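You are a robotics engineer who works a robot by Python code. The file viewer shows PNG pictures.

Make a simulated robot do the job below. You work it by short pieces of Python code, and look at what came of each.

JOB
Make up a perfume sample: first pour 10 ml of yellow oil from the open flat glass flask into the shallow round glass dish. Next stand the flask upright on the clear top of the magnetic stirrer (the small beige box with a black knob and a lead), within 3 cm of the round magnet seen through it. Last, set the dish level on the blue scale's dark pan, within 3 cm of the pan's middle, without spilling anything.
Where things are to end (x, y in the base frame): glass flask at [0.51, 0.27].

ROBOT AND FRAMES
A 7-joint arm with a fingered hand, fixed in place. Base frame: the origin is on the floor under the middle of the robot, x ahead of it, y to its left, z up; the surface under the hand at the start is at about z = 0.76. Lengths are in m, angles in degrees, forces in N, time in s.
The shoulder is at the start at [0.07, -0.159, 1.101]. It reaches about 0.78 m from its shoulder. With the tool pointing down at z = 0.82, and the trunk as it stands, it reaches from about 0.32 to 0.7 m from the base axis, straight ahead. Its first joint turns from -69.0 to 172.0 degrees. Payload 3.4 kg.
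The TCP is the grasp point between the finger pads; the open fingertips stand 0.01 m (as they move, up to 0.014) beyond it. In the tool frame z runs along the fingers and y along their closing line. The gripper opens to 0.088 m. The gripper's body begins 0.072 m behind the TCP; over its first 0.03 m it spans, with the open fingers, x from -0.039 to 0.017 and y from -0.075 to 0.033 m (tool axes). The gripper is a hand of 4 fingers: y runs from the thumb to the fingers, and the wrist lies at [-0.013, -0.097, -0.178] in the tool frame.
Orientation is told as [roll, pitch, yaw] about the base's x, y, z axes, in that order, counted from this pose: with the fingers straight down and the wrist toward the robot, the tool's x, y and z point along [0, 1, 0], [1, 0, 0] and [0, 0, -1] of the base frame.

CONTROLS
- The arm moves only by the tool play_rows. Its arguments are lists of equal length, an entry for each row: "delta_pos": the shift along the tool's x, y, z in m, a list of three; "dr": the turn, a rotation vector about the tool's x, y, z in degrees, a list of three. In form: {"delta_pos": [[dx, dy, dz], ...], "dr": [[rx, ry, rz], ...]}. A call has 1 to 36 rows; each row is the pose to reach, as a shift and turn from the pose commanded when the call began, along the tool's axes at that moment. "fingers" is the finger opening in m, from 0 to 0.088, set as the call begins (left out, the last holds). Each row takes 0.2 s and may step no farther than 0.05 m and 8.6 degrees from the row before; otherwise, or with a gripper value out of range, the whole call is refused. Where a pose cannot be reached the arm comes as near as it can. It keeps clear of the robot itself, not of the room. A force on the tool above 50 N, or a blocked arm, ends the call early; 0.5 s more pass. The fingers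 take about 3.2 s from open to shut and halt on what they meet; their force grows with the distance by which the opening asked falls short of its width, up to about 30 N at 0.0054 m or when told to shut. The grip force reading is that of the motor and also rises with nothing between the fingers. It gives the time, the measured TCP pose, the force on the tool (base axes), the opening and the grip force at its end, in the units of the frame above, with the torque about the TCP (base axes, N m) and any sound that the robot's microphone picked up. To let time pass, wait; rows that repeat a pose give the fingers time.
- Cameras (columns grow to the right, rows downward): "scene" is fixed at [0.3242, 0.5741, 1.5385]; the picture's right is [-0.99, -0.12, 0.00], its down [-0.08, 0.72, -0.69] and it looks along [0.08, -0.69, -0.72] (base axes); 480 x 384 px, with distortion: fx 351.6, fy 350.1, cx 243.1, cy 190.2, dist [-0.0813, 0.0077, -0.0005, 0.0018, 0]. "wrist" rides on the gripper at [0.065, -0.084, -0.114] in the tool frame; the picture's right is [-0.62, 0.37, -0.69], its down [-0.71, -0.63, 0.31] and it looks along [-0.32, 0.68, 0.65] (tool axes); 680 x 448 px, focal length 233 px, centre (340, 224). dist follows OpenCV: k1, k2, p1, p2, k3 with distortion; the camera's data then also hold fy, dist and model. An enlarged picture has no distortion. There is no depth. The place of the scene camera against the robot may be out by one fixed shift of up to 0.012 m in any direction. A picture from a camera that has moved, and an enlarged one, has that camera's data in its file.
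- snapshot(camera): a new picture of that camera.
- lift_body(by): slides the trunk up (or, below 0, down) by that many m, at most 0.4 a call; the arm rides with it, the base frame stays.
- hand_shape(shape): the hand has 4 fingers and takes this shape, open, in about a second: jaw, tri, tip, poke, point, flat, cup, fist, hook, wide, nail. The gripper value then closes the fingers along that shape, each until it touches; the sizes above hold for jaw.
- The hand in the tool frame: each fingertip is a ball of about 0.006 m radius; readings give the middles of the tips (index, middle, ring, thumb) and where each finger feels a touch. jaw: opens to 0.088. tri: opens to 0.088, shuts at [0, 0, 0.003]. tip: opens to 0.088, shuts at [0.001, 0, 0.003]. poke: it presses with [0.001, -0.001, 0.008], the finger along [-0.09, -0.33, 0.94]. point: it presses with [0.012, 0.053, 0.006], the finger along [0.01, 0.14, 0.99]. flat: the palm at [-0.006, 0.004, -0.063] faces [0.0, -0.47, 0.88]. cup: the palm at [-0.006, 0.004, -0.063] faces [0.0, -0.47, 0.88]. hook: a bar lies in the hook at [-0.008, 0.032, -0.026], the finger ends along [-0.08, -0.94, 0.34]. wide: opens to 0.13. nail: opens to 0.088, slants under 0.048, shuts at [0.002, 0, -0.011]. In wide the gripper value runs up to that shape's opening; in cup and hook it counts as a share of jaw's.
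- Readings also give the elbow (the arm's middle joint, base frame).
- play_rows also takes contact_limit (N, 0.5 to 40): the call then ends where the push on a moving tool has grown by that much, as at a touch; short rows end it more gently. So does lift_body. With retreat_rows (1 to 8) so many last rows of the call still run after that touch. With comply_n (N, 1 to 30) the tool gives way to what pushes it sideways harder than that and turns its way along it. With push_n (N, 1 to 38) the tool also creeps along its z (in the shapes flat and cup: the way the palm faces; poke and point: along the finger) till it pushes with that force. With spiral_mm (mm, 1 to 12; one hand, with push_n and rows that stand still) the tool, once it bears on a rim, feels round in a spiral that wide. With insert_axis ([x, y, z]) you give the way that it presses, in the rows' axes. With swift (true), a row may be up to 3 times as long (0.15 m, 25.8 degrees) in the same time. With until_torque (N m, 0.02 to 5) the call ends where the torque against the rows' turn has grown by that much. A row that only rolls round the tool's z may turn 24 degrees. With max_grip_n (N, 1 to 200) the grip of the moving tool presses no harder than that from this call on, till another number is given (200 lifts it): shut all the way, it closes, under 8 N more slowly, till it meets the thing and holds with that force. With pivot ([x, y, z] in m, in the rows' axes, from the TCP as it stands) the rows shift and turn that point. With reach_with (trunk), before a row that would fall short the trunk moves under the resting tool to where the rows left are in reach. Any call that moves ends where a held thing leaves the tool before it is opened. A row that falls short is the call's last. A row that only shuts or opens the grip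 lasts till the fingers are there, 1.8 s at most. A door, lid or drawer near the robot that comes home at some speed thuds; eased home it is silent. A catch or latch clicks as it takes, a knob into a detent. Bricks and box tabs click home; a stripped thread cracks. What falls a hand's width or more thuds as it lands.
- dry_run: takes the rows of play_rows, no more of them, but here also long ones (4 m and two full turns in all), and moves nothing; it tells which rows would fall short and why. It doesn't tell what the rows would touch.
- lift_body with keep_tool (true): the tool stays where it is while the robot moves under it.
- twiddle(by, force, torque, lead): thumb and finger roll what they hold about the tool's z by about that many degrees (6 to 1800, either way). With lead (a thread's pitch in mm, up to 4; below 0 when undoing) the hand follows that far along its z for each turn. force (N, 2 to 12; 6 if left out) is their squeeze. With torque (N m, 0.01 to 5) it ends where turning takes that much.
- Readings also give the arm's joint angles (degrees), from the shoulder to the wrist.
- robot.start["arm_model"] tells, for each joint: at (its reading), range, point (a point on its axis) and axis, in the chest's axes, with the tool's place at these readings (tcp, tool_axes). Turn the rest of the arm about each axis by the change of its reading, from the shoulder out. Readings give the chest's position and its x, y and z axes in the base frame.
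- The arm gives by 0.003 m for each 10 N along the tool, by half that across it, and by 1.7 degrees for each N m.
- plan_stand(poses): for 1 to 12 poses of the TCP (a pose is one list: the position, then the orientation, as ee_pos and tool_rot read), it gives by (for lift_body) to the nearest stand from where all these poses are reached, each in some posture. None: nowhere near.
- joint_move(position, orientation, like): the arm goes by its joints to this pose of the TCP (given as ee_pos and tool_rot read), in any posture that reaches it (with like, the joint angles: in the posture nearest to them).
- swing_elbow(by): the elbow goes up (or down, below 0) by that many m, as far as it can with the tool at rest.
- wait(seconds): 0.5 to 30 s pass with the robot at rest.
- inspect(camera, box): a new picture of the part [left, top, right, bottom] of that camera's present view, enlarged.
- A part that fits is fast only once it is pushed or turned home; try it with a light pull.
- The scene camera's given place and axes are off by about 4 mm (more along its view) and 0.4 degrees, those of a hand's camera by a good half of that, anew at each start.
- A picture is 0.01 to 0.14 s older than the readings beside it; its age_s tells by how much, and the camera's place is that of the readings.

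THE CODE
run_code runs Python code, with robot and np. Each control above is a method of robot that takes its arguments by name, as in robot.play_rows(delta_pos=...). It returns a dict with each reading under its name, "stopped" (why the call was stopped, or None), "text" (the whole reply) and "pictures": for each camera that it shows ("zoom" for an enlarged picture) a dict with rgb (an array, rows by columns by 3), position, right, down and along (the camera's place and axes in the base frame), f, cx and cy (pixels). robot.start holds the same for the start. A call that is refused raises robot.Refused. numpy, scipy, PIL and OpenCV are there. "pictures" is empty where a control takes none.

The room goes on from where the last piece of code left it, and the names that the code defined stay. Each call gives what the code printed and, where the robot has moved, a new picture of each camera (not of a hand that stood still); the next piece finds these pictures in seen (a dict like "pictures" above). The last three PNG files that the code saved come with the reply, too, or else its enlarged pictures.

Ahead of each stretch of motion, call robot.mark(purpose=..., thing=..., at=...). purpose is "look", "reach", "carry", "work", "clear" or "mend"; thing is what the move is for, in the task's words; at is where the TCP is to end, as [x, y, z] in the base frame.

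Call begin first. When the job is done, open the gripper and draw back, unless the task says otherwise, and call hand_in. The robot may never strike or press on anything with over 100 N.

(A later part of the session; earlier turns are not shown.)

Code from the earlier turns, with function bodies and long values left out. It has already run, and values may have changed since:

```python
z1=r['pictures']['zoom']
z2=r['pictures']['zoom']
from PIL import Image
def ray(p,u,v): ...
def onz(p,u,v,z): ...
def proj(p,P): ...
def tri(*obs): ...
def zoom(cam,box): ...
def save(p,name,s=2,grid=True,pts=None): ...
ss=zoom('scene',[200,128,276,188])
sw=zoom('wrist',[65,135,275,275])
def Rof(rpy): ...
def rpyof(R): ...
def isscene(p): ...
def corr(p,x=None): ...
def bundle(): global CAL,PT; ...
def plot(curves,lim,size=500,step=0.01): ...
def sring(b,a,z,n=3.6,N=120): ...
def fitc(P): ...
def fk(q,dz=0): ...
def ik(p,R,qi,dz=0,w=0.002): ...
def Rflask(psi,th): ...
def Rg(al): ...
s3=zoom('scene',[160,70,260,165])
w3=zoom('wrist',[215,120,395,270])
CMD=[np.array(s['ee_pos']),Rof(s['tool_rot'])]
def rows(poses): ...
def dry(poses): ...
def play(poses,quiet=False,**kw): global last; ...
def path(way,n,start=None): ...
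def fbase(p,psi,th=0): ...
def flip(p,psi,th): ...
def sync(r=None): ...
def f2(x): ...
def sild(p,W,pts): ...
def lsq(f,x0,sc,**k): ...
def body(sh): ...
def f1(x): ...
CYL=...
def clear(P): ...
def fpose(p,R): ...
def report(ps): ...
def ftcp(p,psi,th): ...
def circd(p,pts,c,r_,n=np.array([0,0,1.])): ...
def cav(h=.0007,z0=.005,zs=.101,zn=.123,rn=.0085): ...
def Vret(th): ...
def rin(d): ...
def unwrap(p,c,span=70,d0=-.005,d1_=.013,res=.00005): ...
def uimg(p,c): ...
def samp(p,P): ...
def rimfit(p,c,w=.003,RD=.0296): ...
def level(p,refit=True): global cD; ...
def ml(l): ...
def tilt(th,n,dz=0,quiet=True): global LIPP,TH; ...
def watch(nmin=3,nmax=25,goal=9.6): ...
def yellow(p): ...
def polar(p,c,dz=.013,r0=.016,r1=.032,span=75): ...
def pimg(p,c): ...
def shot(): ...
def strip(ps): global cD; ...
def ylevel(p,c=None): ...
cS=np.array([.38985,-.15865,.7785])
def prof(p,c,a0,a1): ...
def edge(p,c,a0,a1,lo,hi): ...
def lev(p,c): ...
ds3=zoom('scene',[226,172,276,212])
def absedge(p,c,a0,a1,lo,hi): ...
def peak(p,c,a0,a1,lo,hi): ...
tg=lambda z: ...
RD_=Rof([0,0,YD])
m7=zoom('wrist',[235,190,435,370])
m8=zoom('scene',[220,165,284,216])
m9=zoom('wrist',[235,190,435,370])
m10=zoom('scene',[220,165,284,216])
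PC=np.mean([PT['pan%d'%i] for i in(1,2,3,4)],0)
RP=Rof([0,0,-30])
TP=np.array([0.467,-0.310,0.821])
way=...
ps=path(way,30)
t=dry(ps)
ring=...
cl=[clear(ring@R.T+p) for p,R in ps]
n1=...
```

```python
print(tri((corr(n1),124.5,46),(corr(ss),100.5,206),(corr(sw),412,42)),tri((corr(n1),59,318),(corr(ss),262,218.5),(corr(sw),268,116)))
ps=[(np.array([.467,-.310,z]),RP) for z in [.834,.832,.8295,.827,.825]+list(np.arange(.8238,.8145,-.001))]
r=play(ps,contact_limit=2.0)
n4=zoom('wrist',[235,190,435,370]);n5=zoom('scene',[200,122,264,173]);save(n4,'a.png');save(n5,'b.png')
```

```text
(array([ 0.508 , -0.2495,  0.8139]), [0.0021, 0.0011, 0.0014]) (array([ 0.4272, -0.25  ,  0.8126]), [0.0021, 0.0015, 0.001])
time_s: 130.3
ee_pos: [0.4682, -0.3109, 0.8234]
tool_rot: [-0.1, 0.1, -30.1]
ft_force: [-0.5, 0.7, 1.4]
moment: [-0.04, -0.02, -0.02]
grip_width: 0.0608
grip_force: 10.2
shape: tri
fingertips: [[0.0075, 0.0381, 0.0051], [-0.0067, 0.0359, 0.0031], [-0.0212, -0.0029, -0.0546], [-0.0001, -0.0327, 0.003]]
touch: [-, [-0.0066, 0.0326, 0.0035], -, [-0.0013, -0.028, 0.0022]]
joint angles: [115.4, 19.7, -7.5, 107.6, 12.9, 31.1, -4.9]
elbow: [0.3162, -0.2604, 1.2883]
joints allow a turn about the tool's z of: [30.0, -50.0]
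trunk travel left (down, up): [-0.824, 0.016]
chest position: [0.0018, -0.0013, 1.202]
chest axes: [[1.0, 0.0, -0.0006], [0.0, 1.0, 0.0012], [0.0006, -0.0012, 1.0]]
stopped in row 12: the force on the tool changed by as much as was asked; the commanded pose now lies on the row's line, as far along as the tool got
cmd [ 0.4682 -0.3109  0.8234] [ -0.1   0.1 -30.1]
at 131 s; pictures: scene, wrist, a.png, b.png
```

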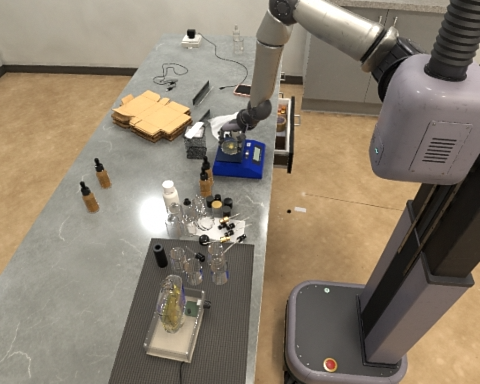

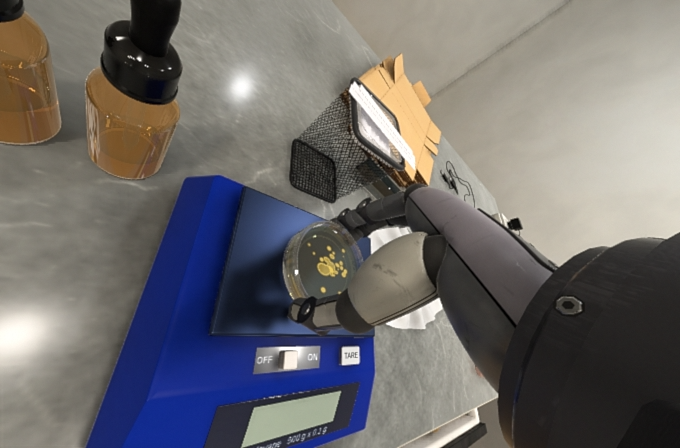

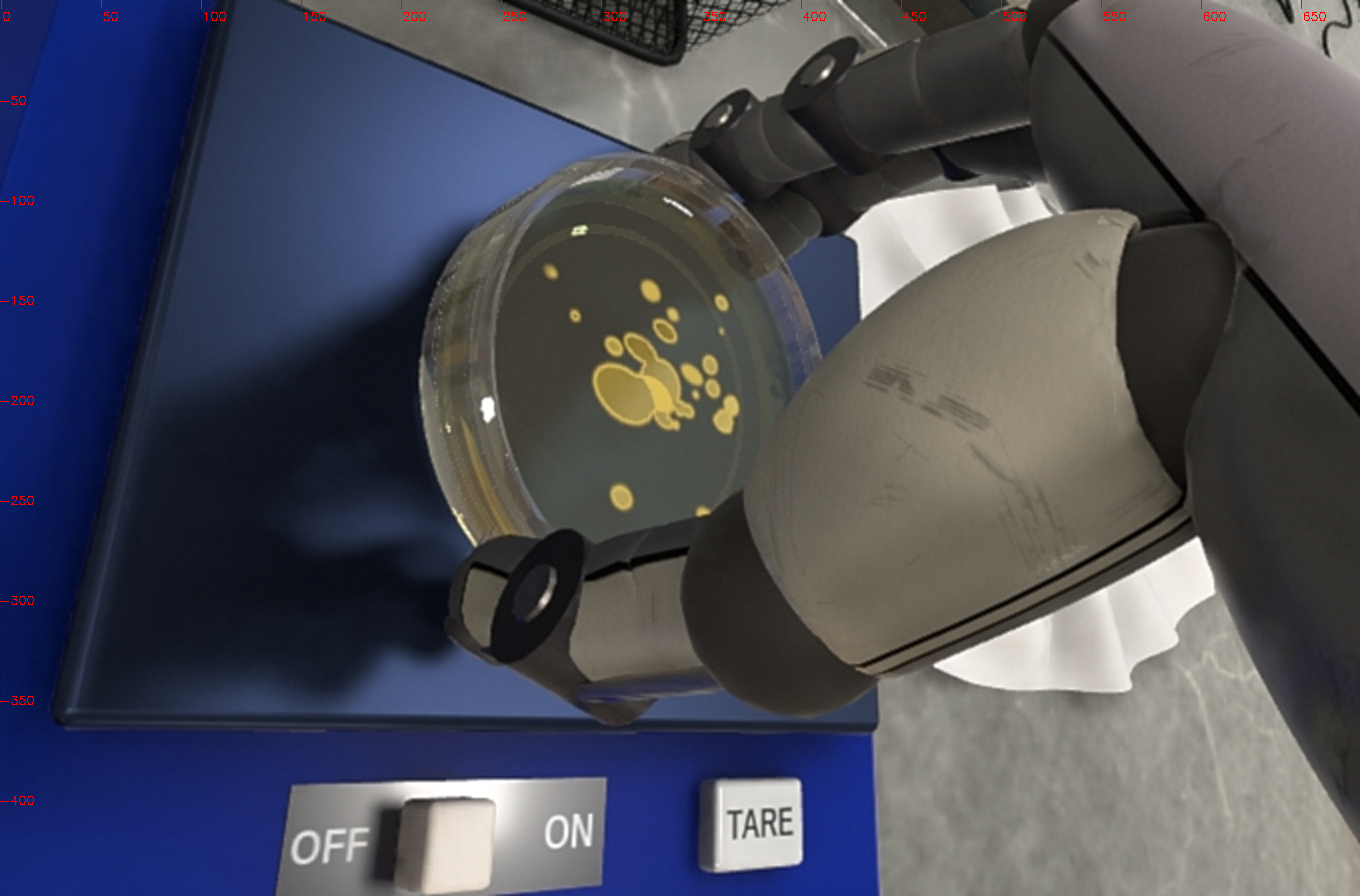

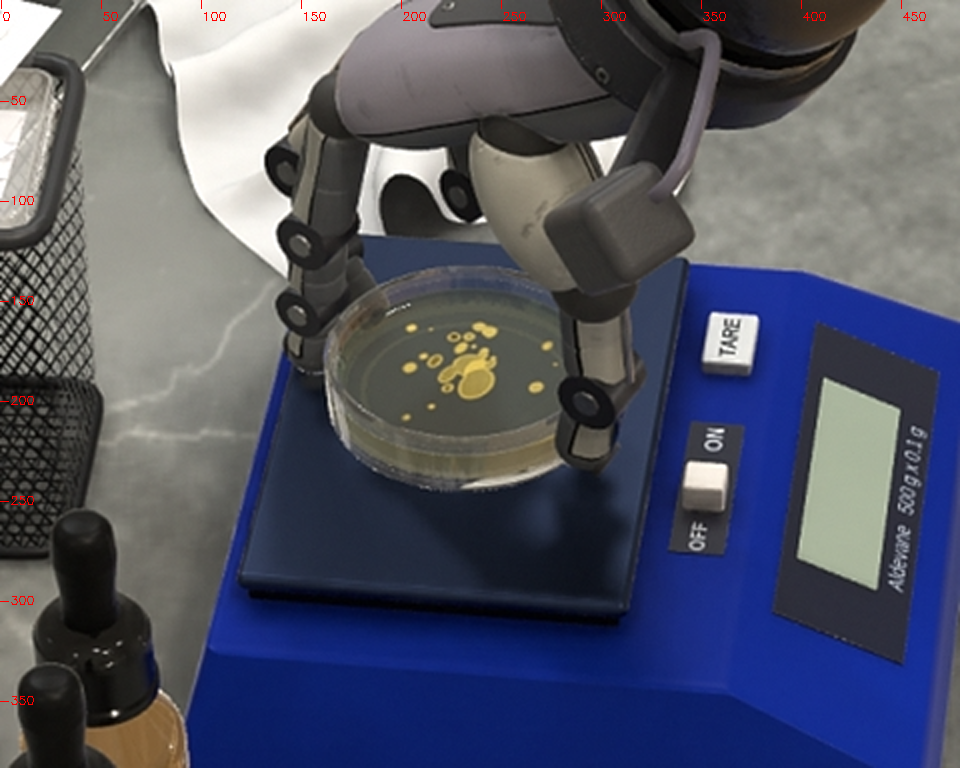

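```python
robot.mark(purpose='clear',thing='glass dish',at=[0.455,-0.32,0.93])
r=play([(CMD[0]-[0,0,.0004],CMD[1])],fingers=0.0,max_grip_n=2)
n6=zoom('wrist',[235,190,435,370]);n7=zoom('scene',[200,122,264,173]);save(n6,'a.png');save(n7,'b.png')
```

```text
time_s: 131.6
ee_pos: [0.4671, -0.3112, 0.8225]
tool_rot: [-0.1, 0.0, -29.9]
ft_force: [-0.3, 0.1, 1.9]
moment: [-0.05, -0.01, 0.01]
grip_width: 0.0613
grip_force: 2.5
shape: tri
fingertips: [[0.0073, 0.0426, 0.004], [-0.0067, 0.0359, 0.0031], [-0.02, -0.004, -0.0524], [-0.0001, -0.0347, 0.002]]
touch: [-, [-0.0059, 0.0308, 0.0025], -, [-0.0018, -0.0284, 0.0017]]
joint angles: [115.3, 19.9, -7.5, 107.5, 12.7, 31.2, -4.9]
elbow: [0.3182, -0.2571, 1.2862]
joints allow a turn about the tool's z of: [30.0, -50.0]
trunk travel left (down, up): [-0.824, 0.016]
chest position: [0.0018, -0.0011, 1.202]
chest axes: [[1.0, 0.0001, -0.0006], [-0.0001, 1.0, 0.0011], [0.0006, -0.0011, 1.0]]
cmd [ 0.4682 -0.3109  0.823 ] [ -0.1   0.1 -30.1]
at 132 s; pictures: scene, wrist, a.png, b.png
```

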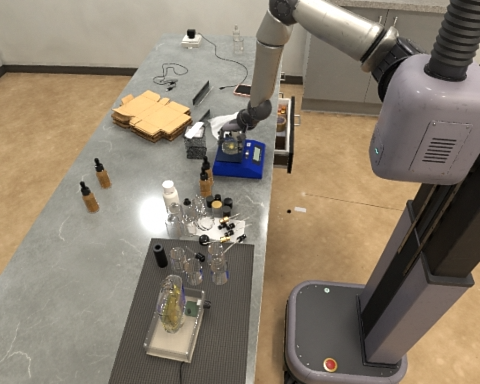

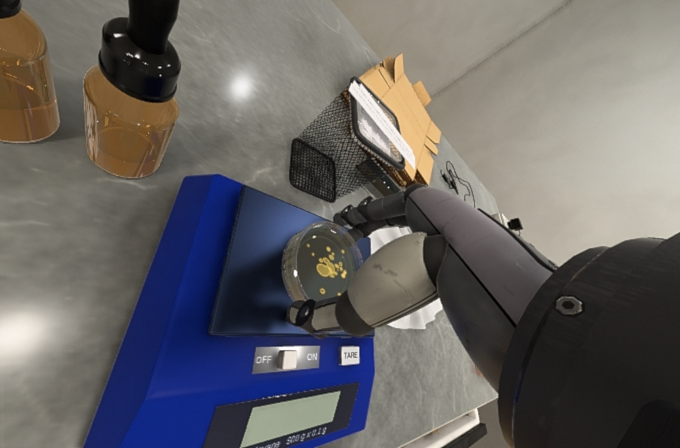

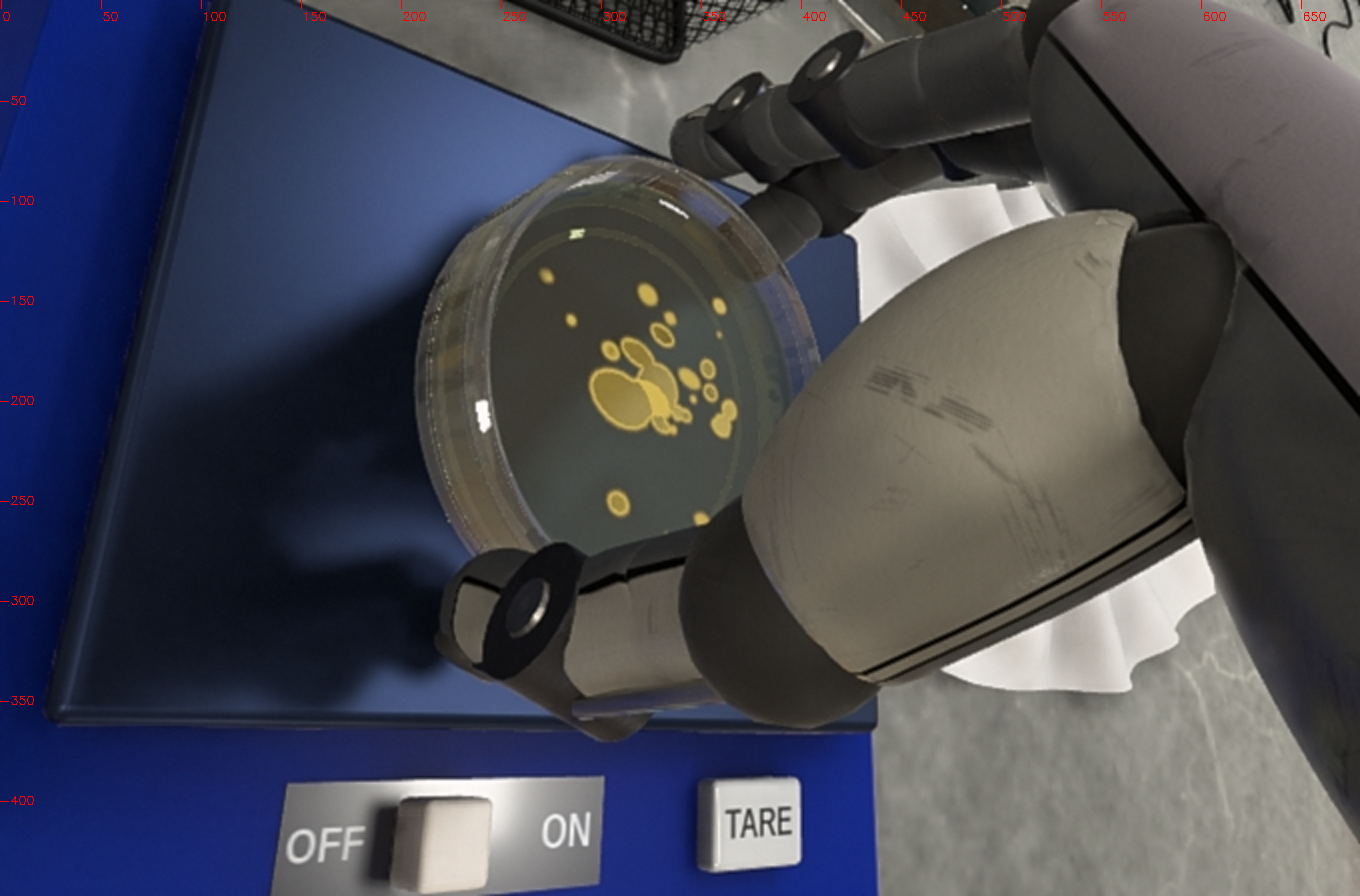

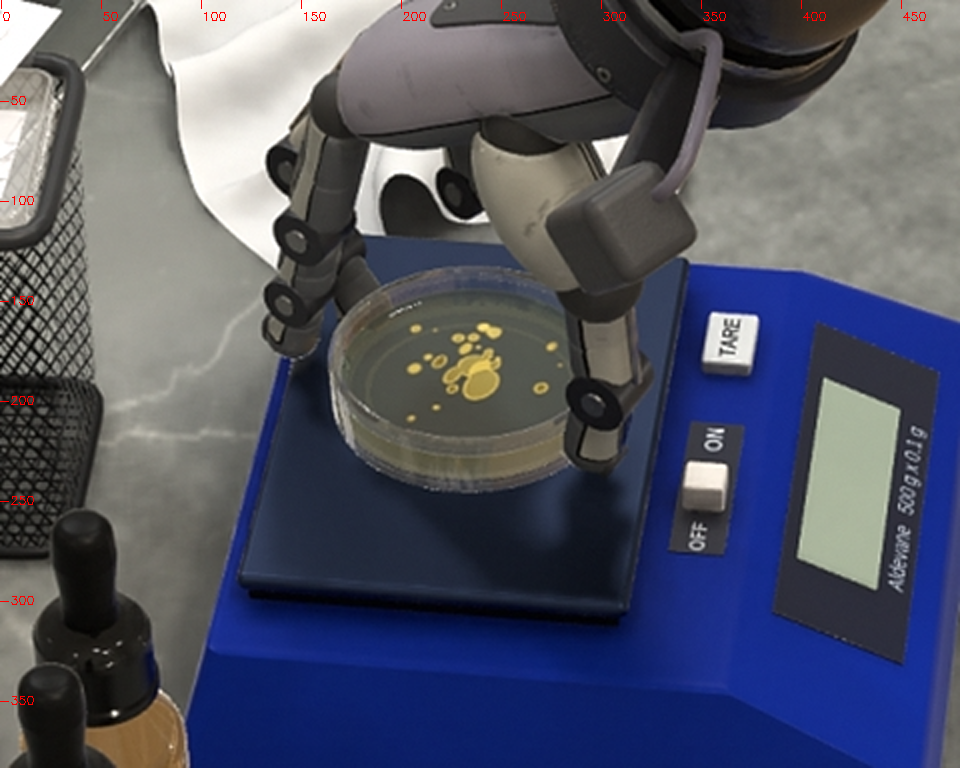

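```python
r=play([tuple(CMD)],fingers=0.079)
ft=np.array(r['fingertips'])
if ft[0,1]>0.039 and ft[1,1]>0.042 and ft[3,1]<-0.042:
    sync();p0=CMD[0].copy()
    r=play(path([(p0+[.001,0,.03],CMD[1]),(np.array([0.445,-0.335,0.94]),CMD[1])],11))
n8=zoom('scene',[200,122,264,173]);n9=zoom('wrist',[130,190,370,350]);save(n8,'a.png');save(n9,'b.png')
```

```text
time_s: 133.3
ee_pos: [0.4672, -0.3113, 0.822]
tool_rot: [-0.1, 0.1, -29.9]
ft_force: [-0.7, -0.7, 0.2]
mean force: [0.02, -0.07, 0.51]
moment: [0.02, -0.04, 0.0]
grip_width: 0.0792
grip_force: 0.0
shape: tri
fingertips: [[0.0072, 0.0458, 0.0034], [-0.0073, 0.0448, 0.003], [-0.0216, -0.0065, -0.047], [-0.0007, -0.0464, 0.0017]]
joint angles: [115.2, 19.9, -7.5, 107.4, 12.7, 31.1, -4.9]
elbow: [0.3182, -0.2571, 1.2862]
joints allow a turn about the tool's z of: [30.0, -50.0]
trunk travel left (down, up): [-0.824, 0.016]
chest position: [0.0019, -0.0013, 1.202]
chest axes: [[1.0, 0.0, -0.0007], [0.0, 1.0, 0.0013], [0.0007, -0.0013, 1.0]]
cmd [ 0.4682 -0.3109  0.823 ] [ -0.1   0.1 -30.1]
max step 0.016 m 0.0 deg
time_s: 135.9
ee_pos: [0.4461, -0.3358, 0.9398]
tool_rot: [0.1, 0.2, -30.4]
ft_force: [-1.0, 0.0, 0.5]
moment: [-0.03, 0.0, 0.02]
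grip_width: 0.0793
grip_force: 0.1
shape: tri
fingertips: [[0.0069, 0.0461, 0.0046], [-0.0073, 0.0448, 0.003], [-0.0216, -0.0065, -0.047], [-0.0007, -0.0464, 0.0017]]
joint angles: [141.6, 18.1, -19.1, 122.1, 11.0, 21.1, -7.7]
elbow: [0.254, -0.2555, 1.392]
joints allow a turn about the tool's z of: [30.0, -210.0]
trunk travel left (down, up): [-0.824, 0.016]
chest position: [0.0017, -0.0014, 1.202]
chest axes: [[1.0, 0.0, -0.0005], [0.0, 1.0, 0.0013], [0.0005, -0.0013, 1.0]]
cmd [ 0.445 -0.335  0.94 ] [ -0.1   0.1 -29.9]
at 136 s; pictures: scene, wrist, a.png, b.png
```

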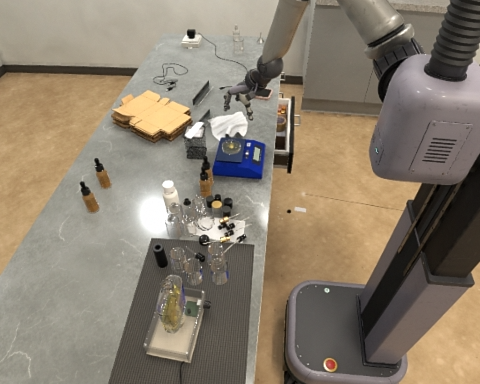

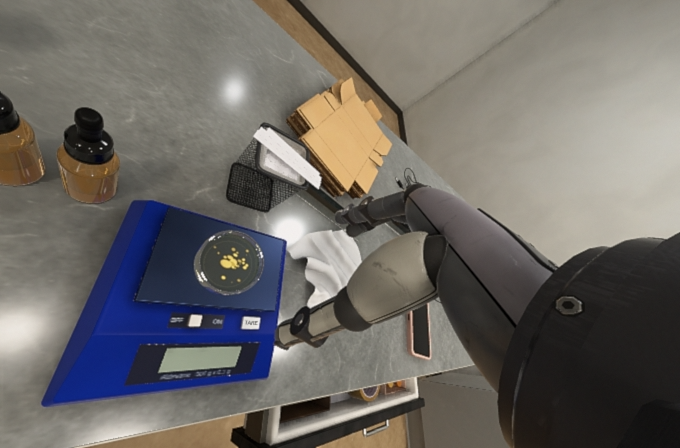

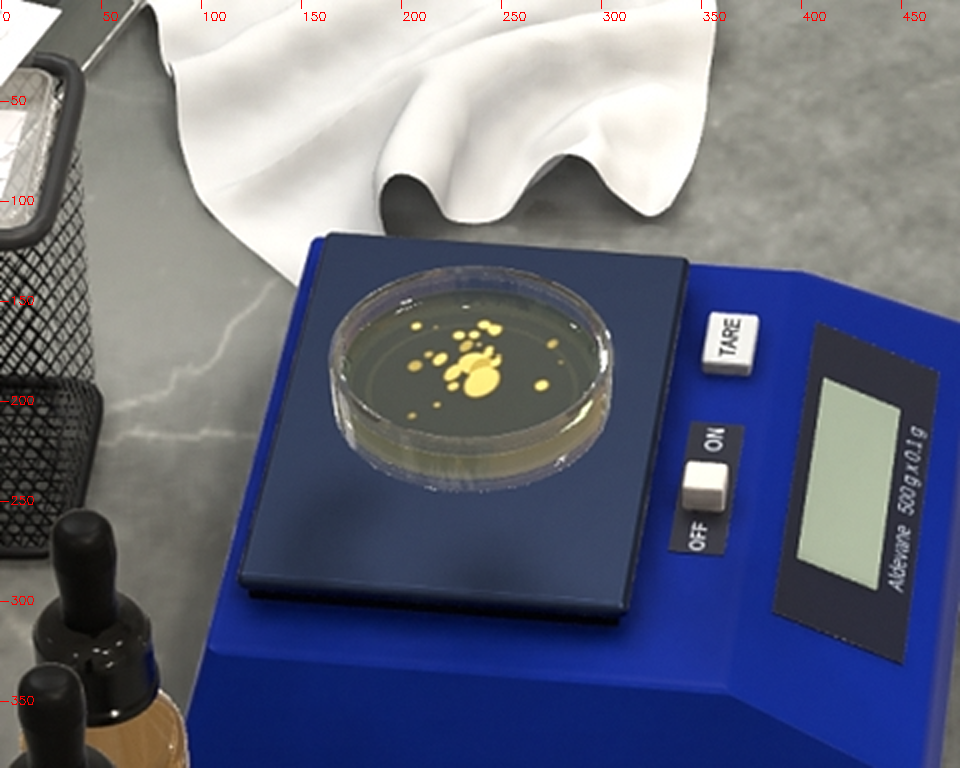

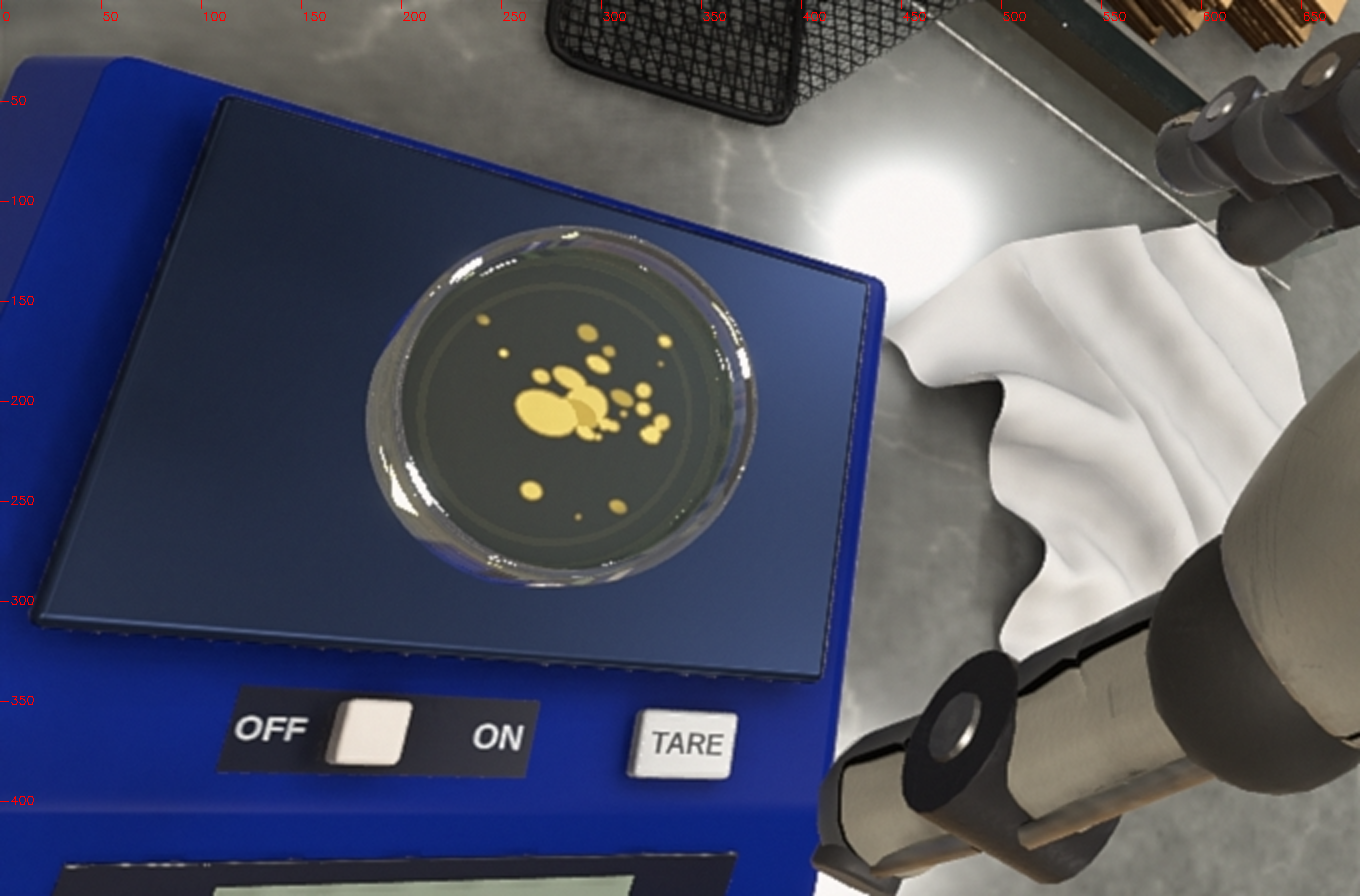

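```python
X,e=tri((corr(n8),236,177),(corr(n9),287,201));print('dish rim centre',X,e,'offset from pan middle',np.linalg.norm((X-PC)[:2]))
print('flask offset from magnet',np.hypot(.5044-.5058,.2662-.2665))
cN=onz(corr(n8),236,177,X[2]);
fin=zoom('scene',[120,130,280,258]);fin2=zoom('scene',[110,230,270,370]);sp=zoom('scene',[226,172,276,212])
Image.fromarray(np.vstack([np.hstack([z1['rgb'],fin['rgb']]),np.hstack([z2['rgb'],fin2['rgb']])])).save('a.png');save(sp,'b.png');Image.fromarray(np.hstack([uimg(ds3,cS),uimg(n8,cN)])).save('c.png')
```

```text
dish rim centre [ 0.4654 -0.3056  0.8331] [0.0, 0.0] offset from pan middle 0.005198206741169728
flask offset from magnet 0.0014317821063277063
at 136 s; pictures: a.png, b.png, c.png
```

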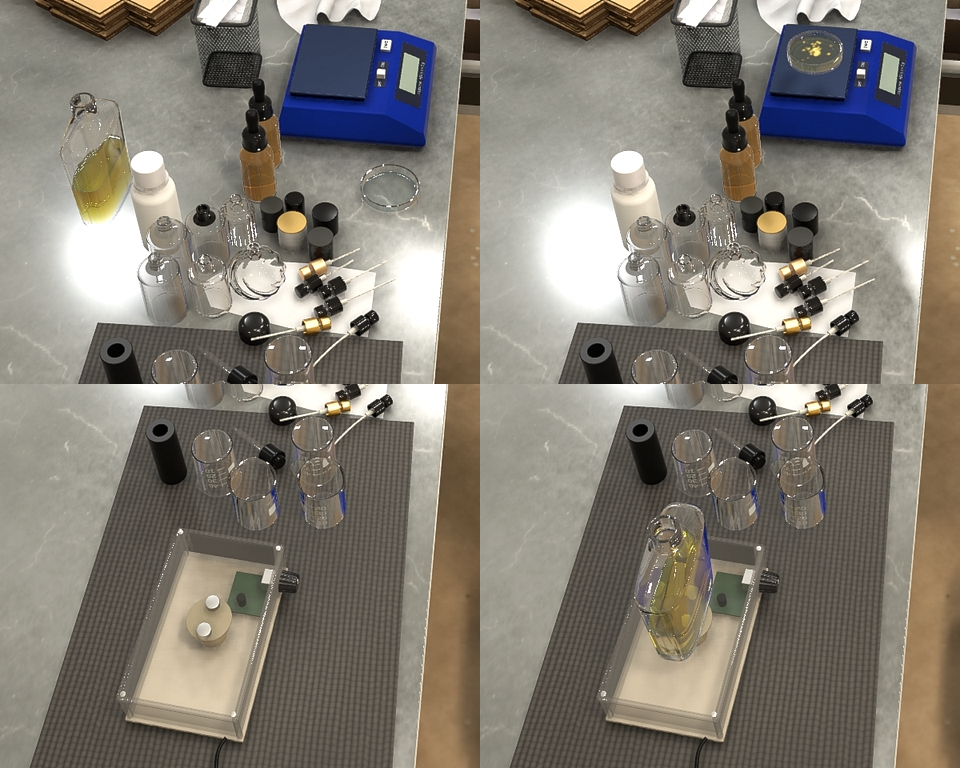

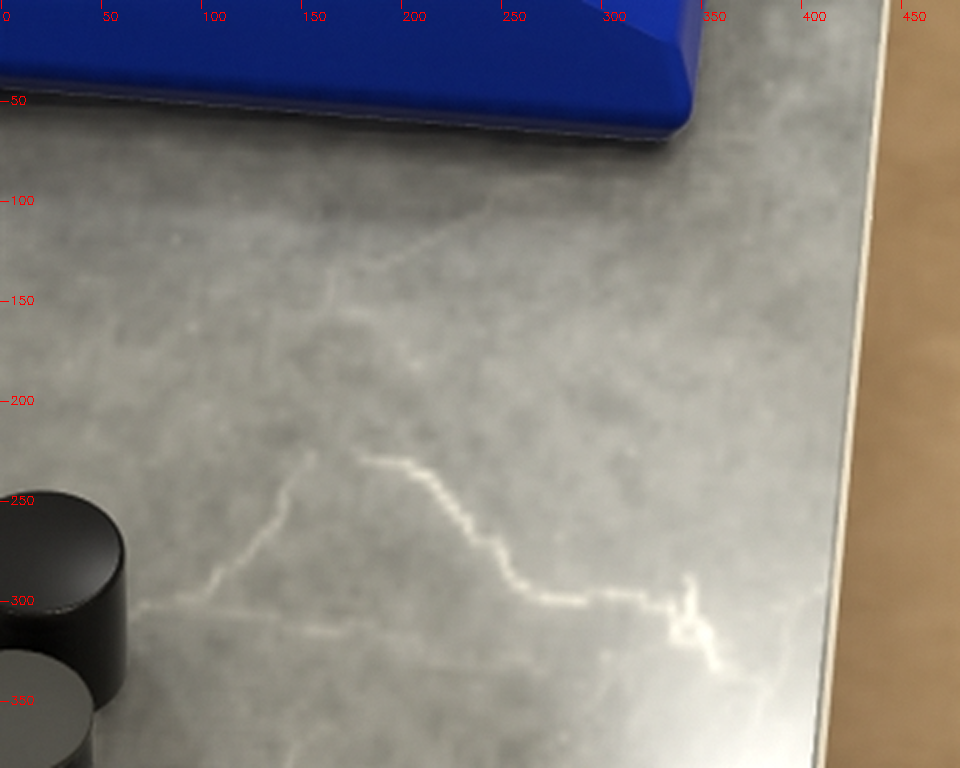

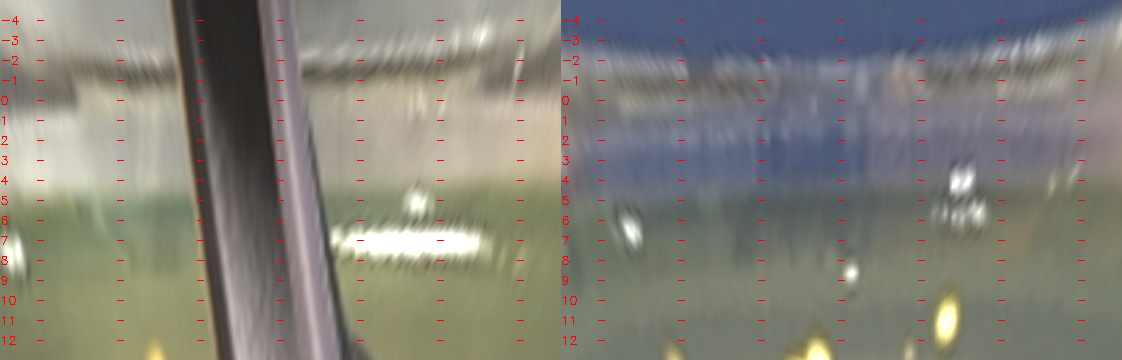

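Request:
hand_in()

```text
Handed in.
```

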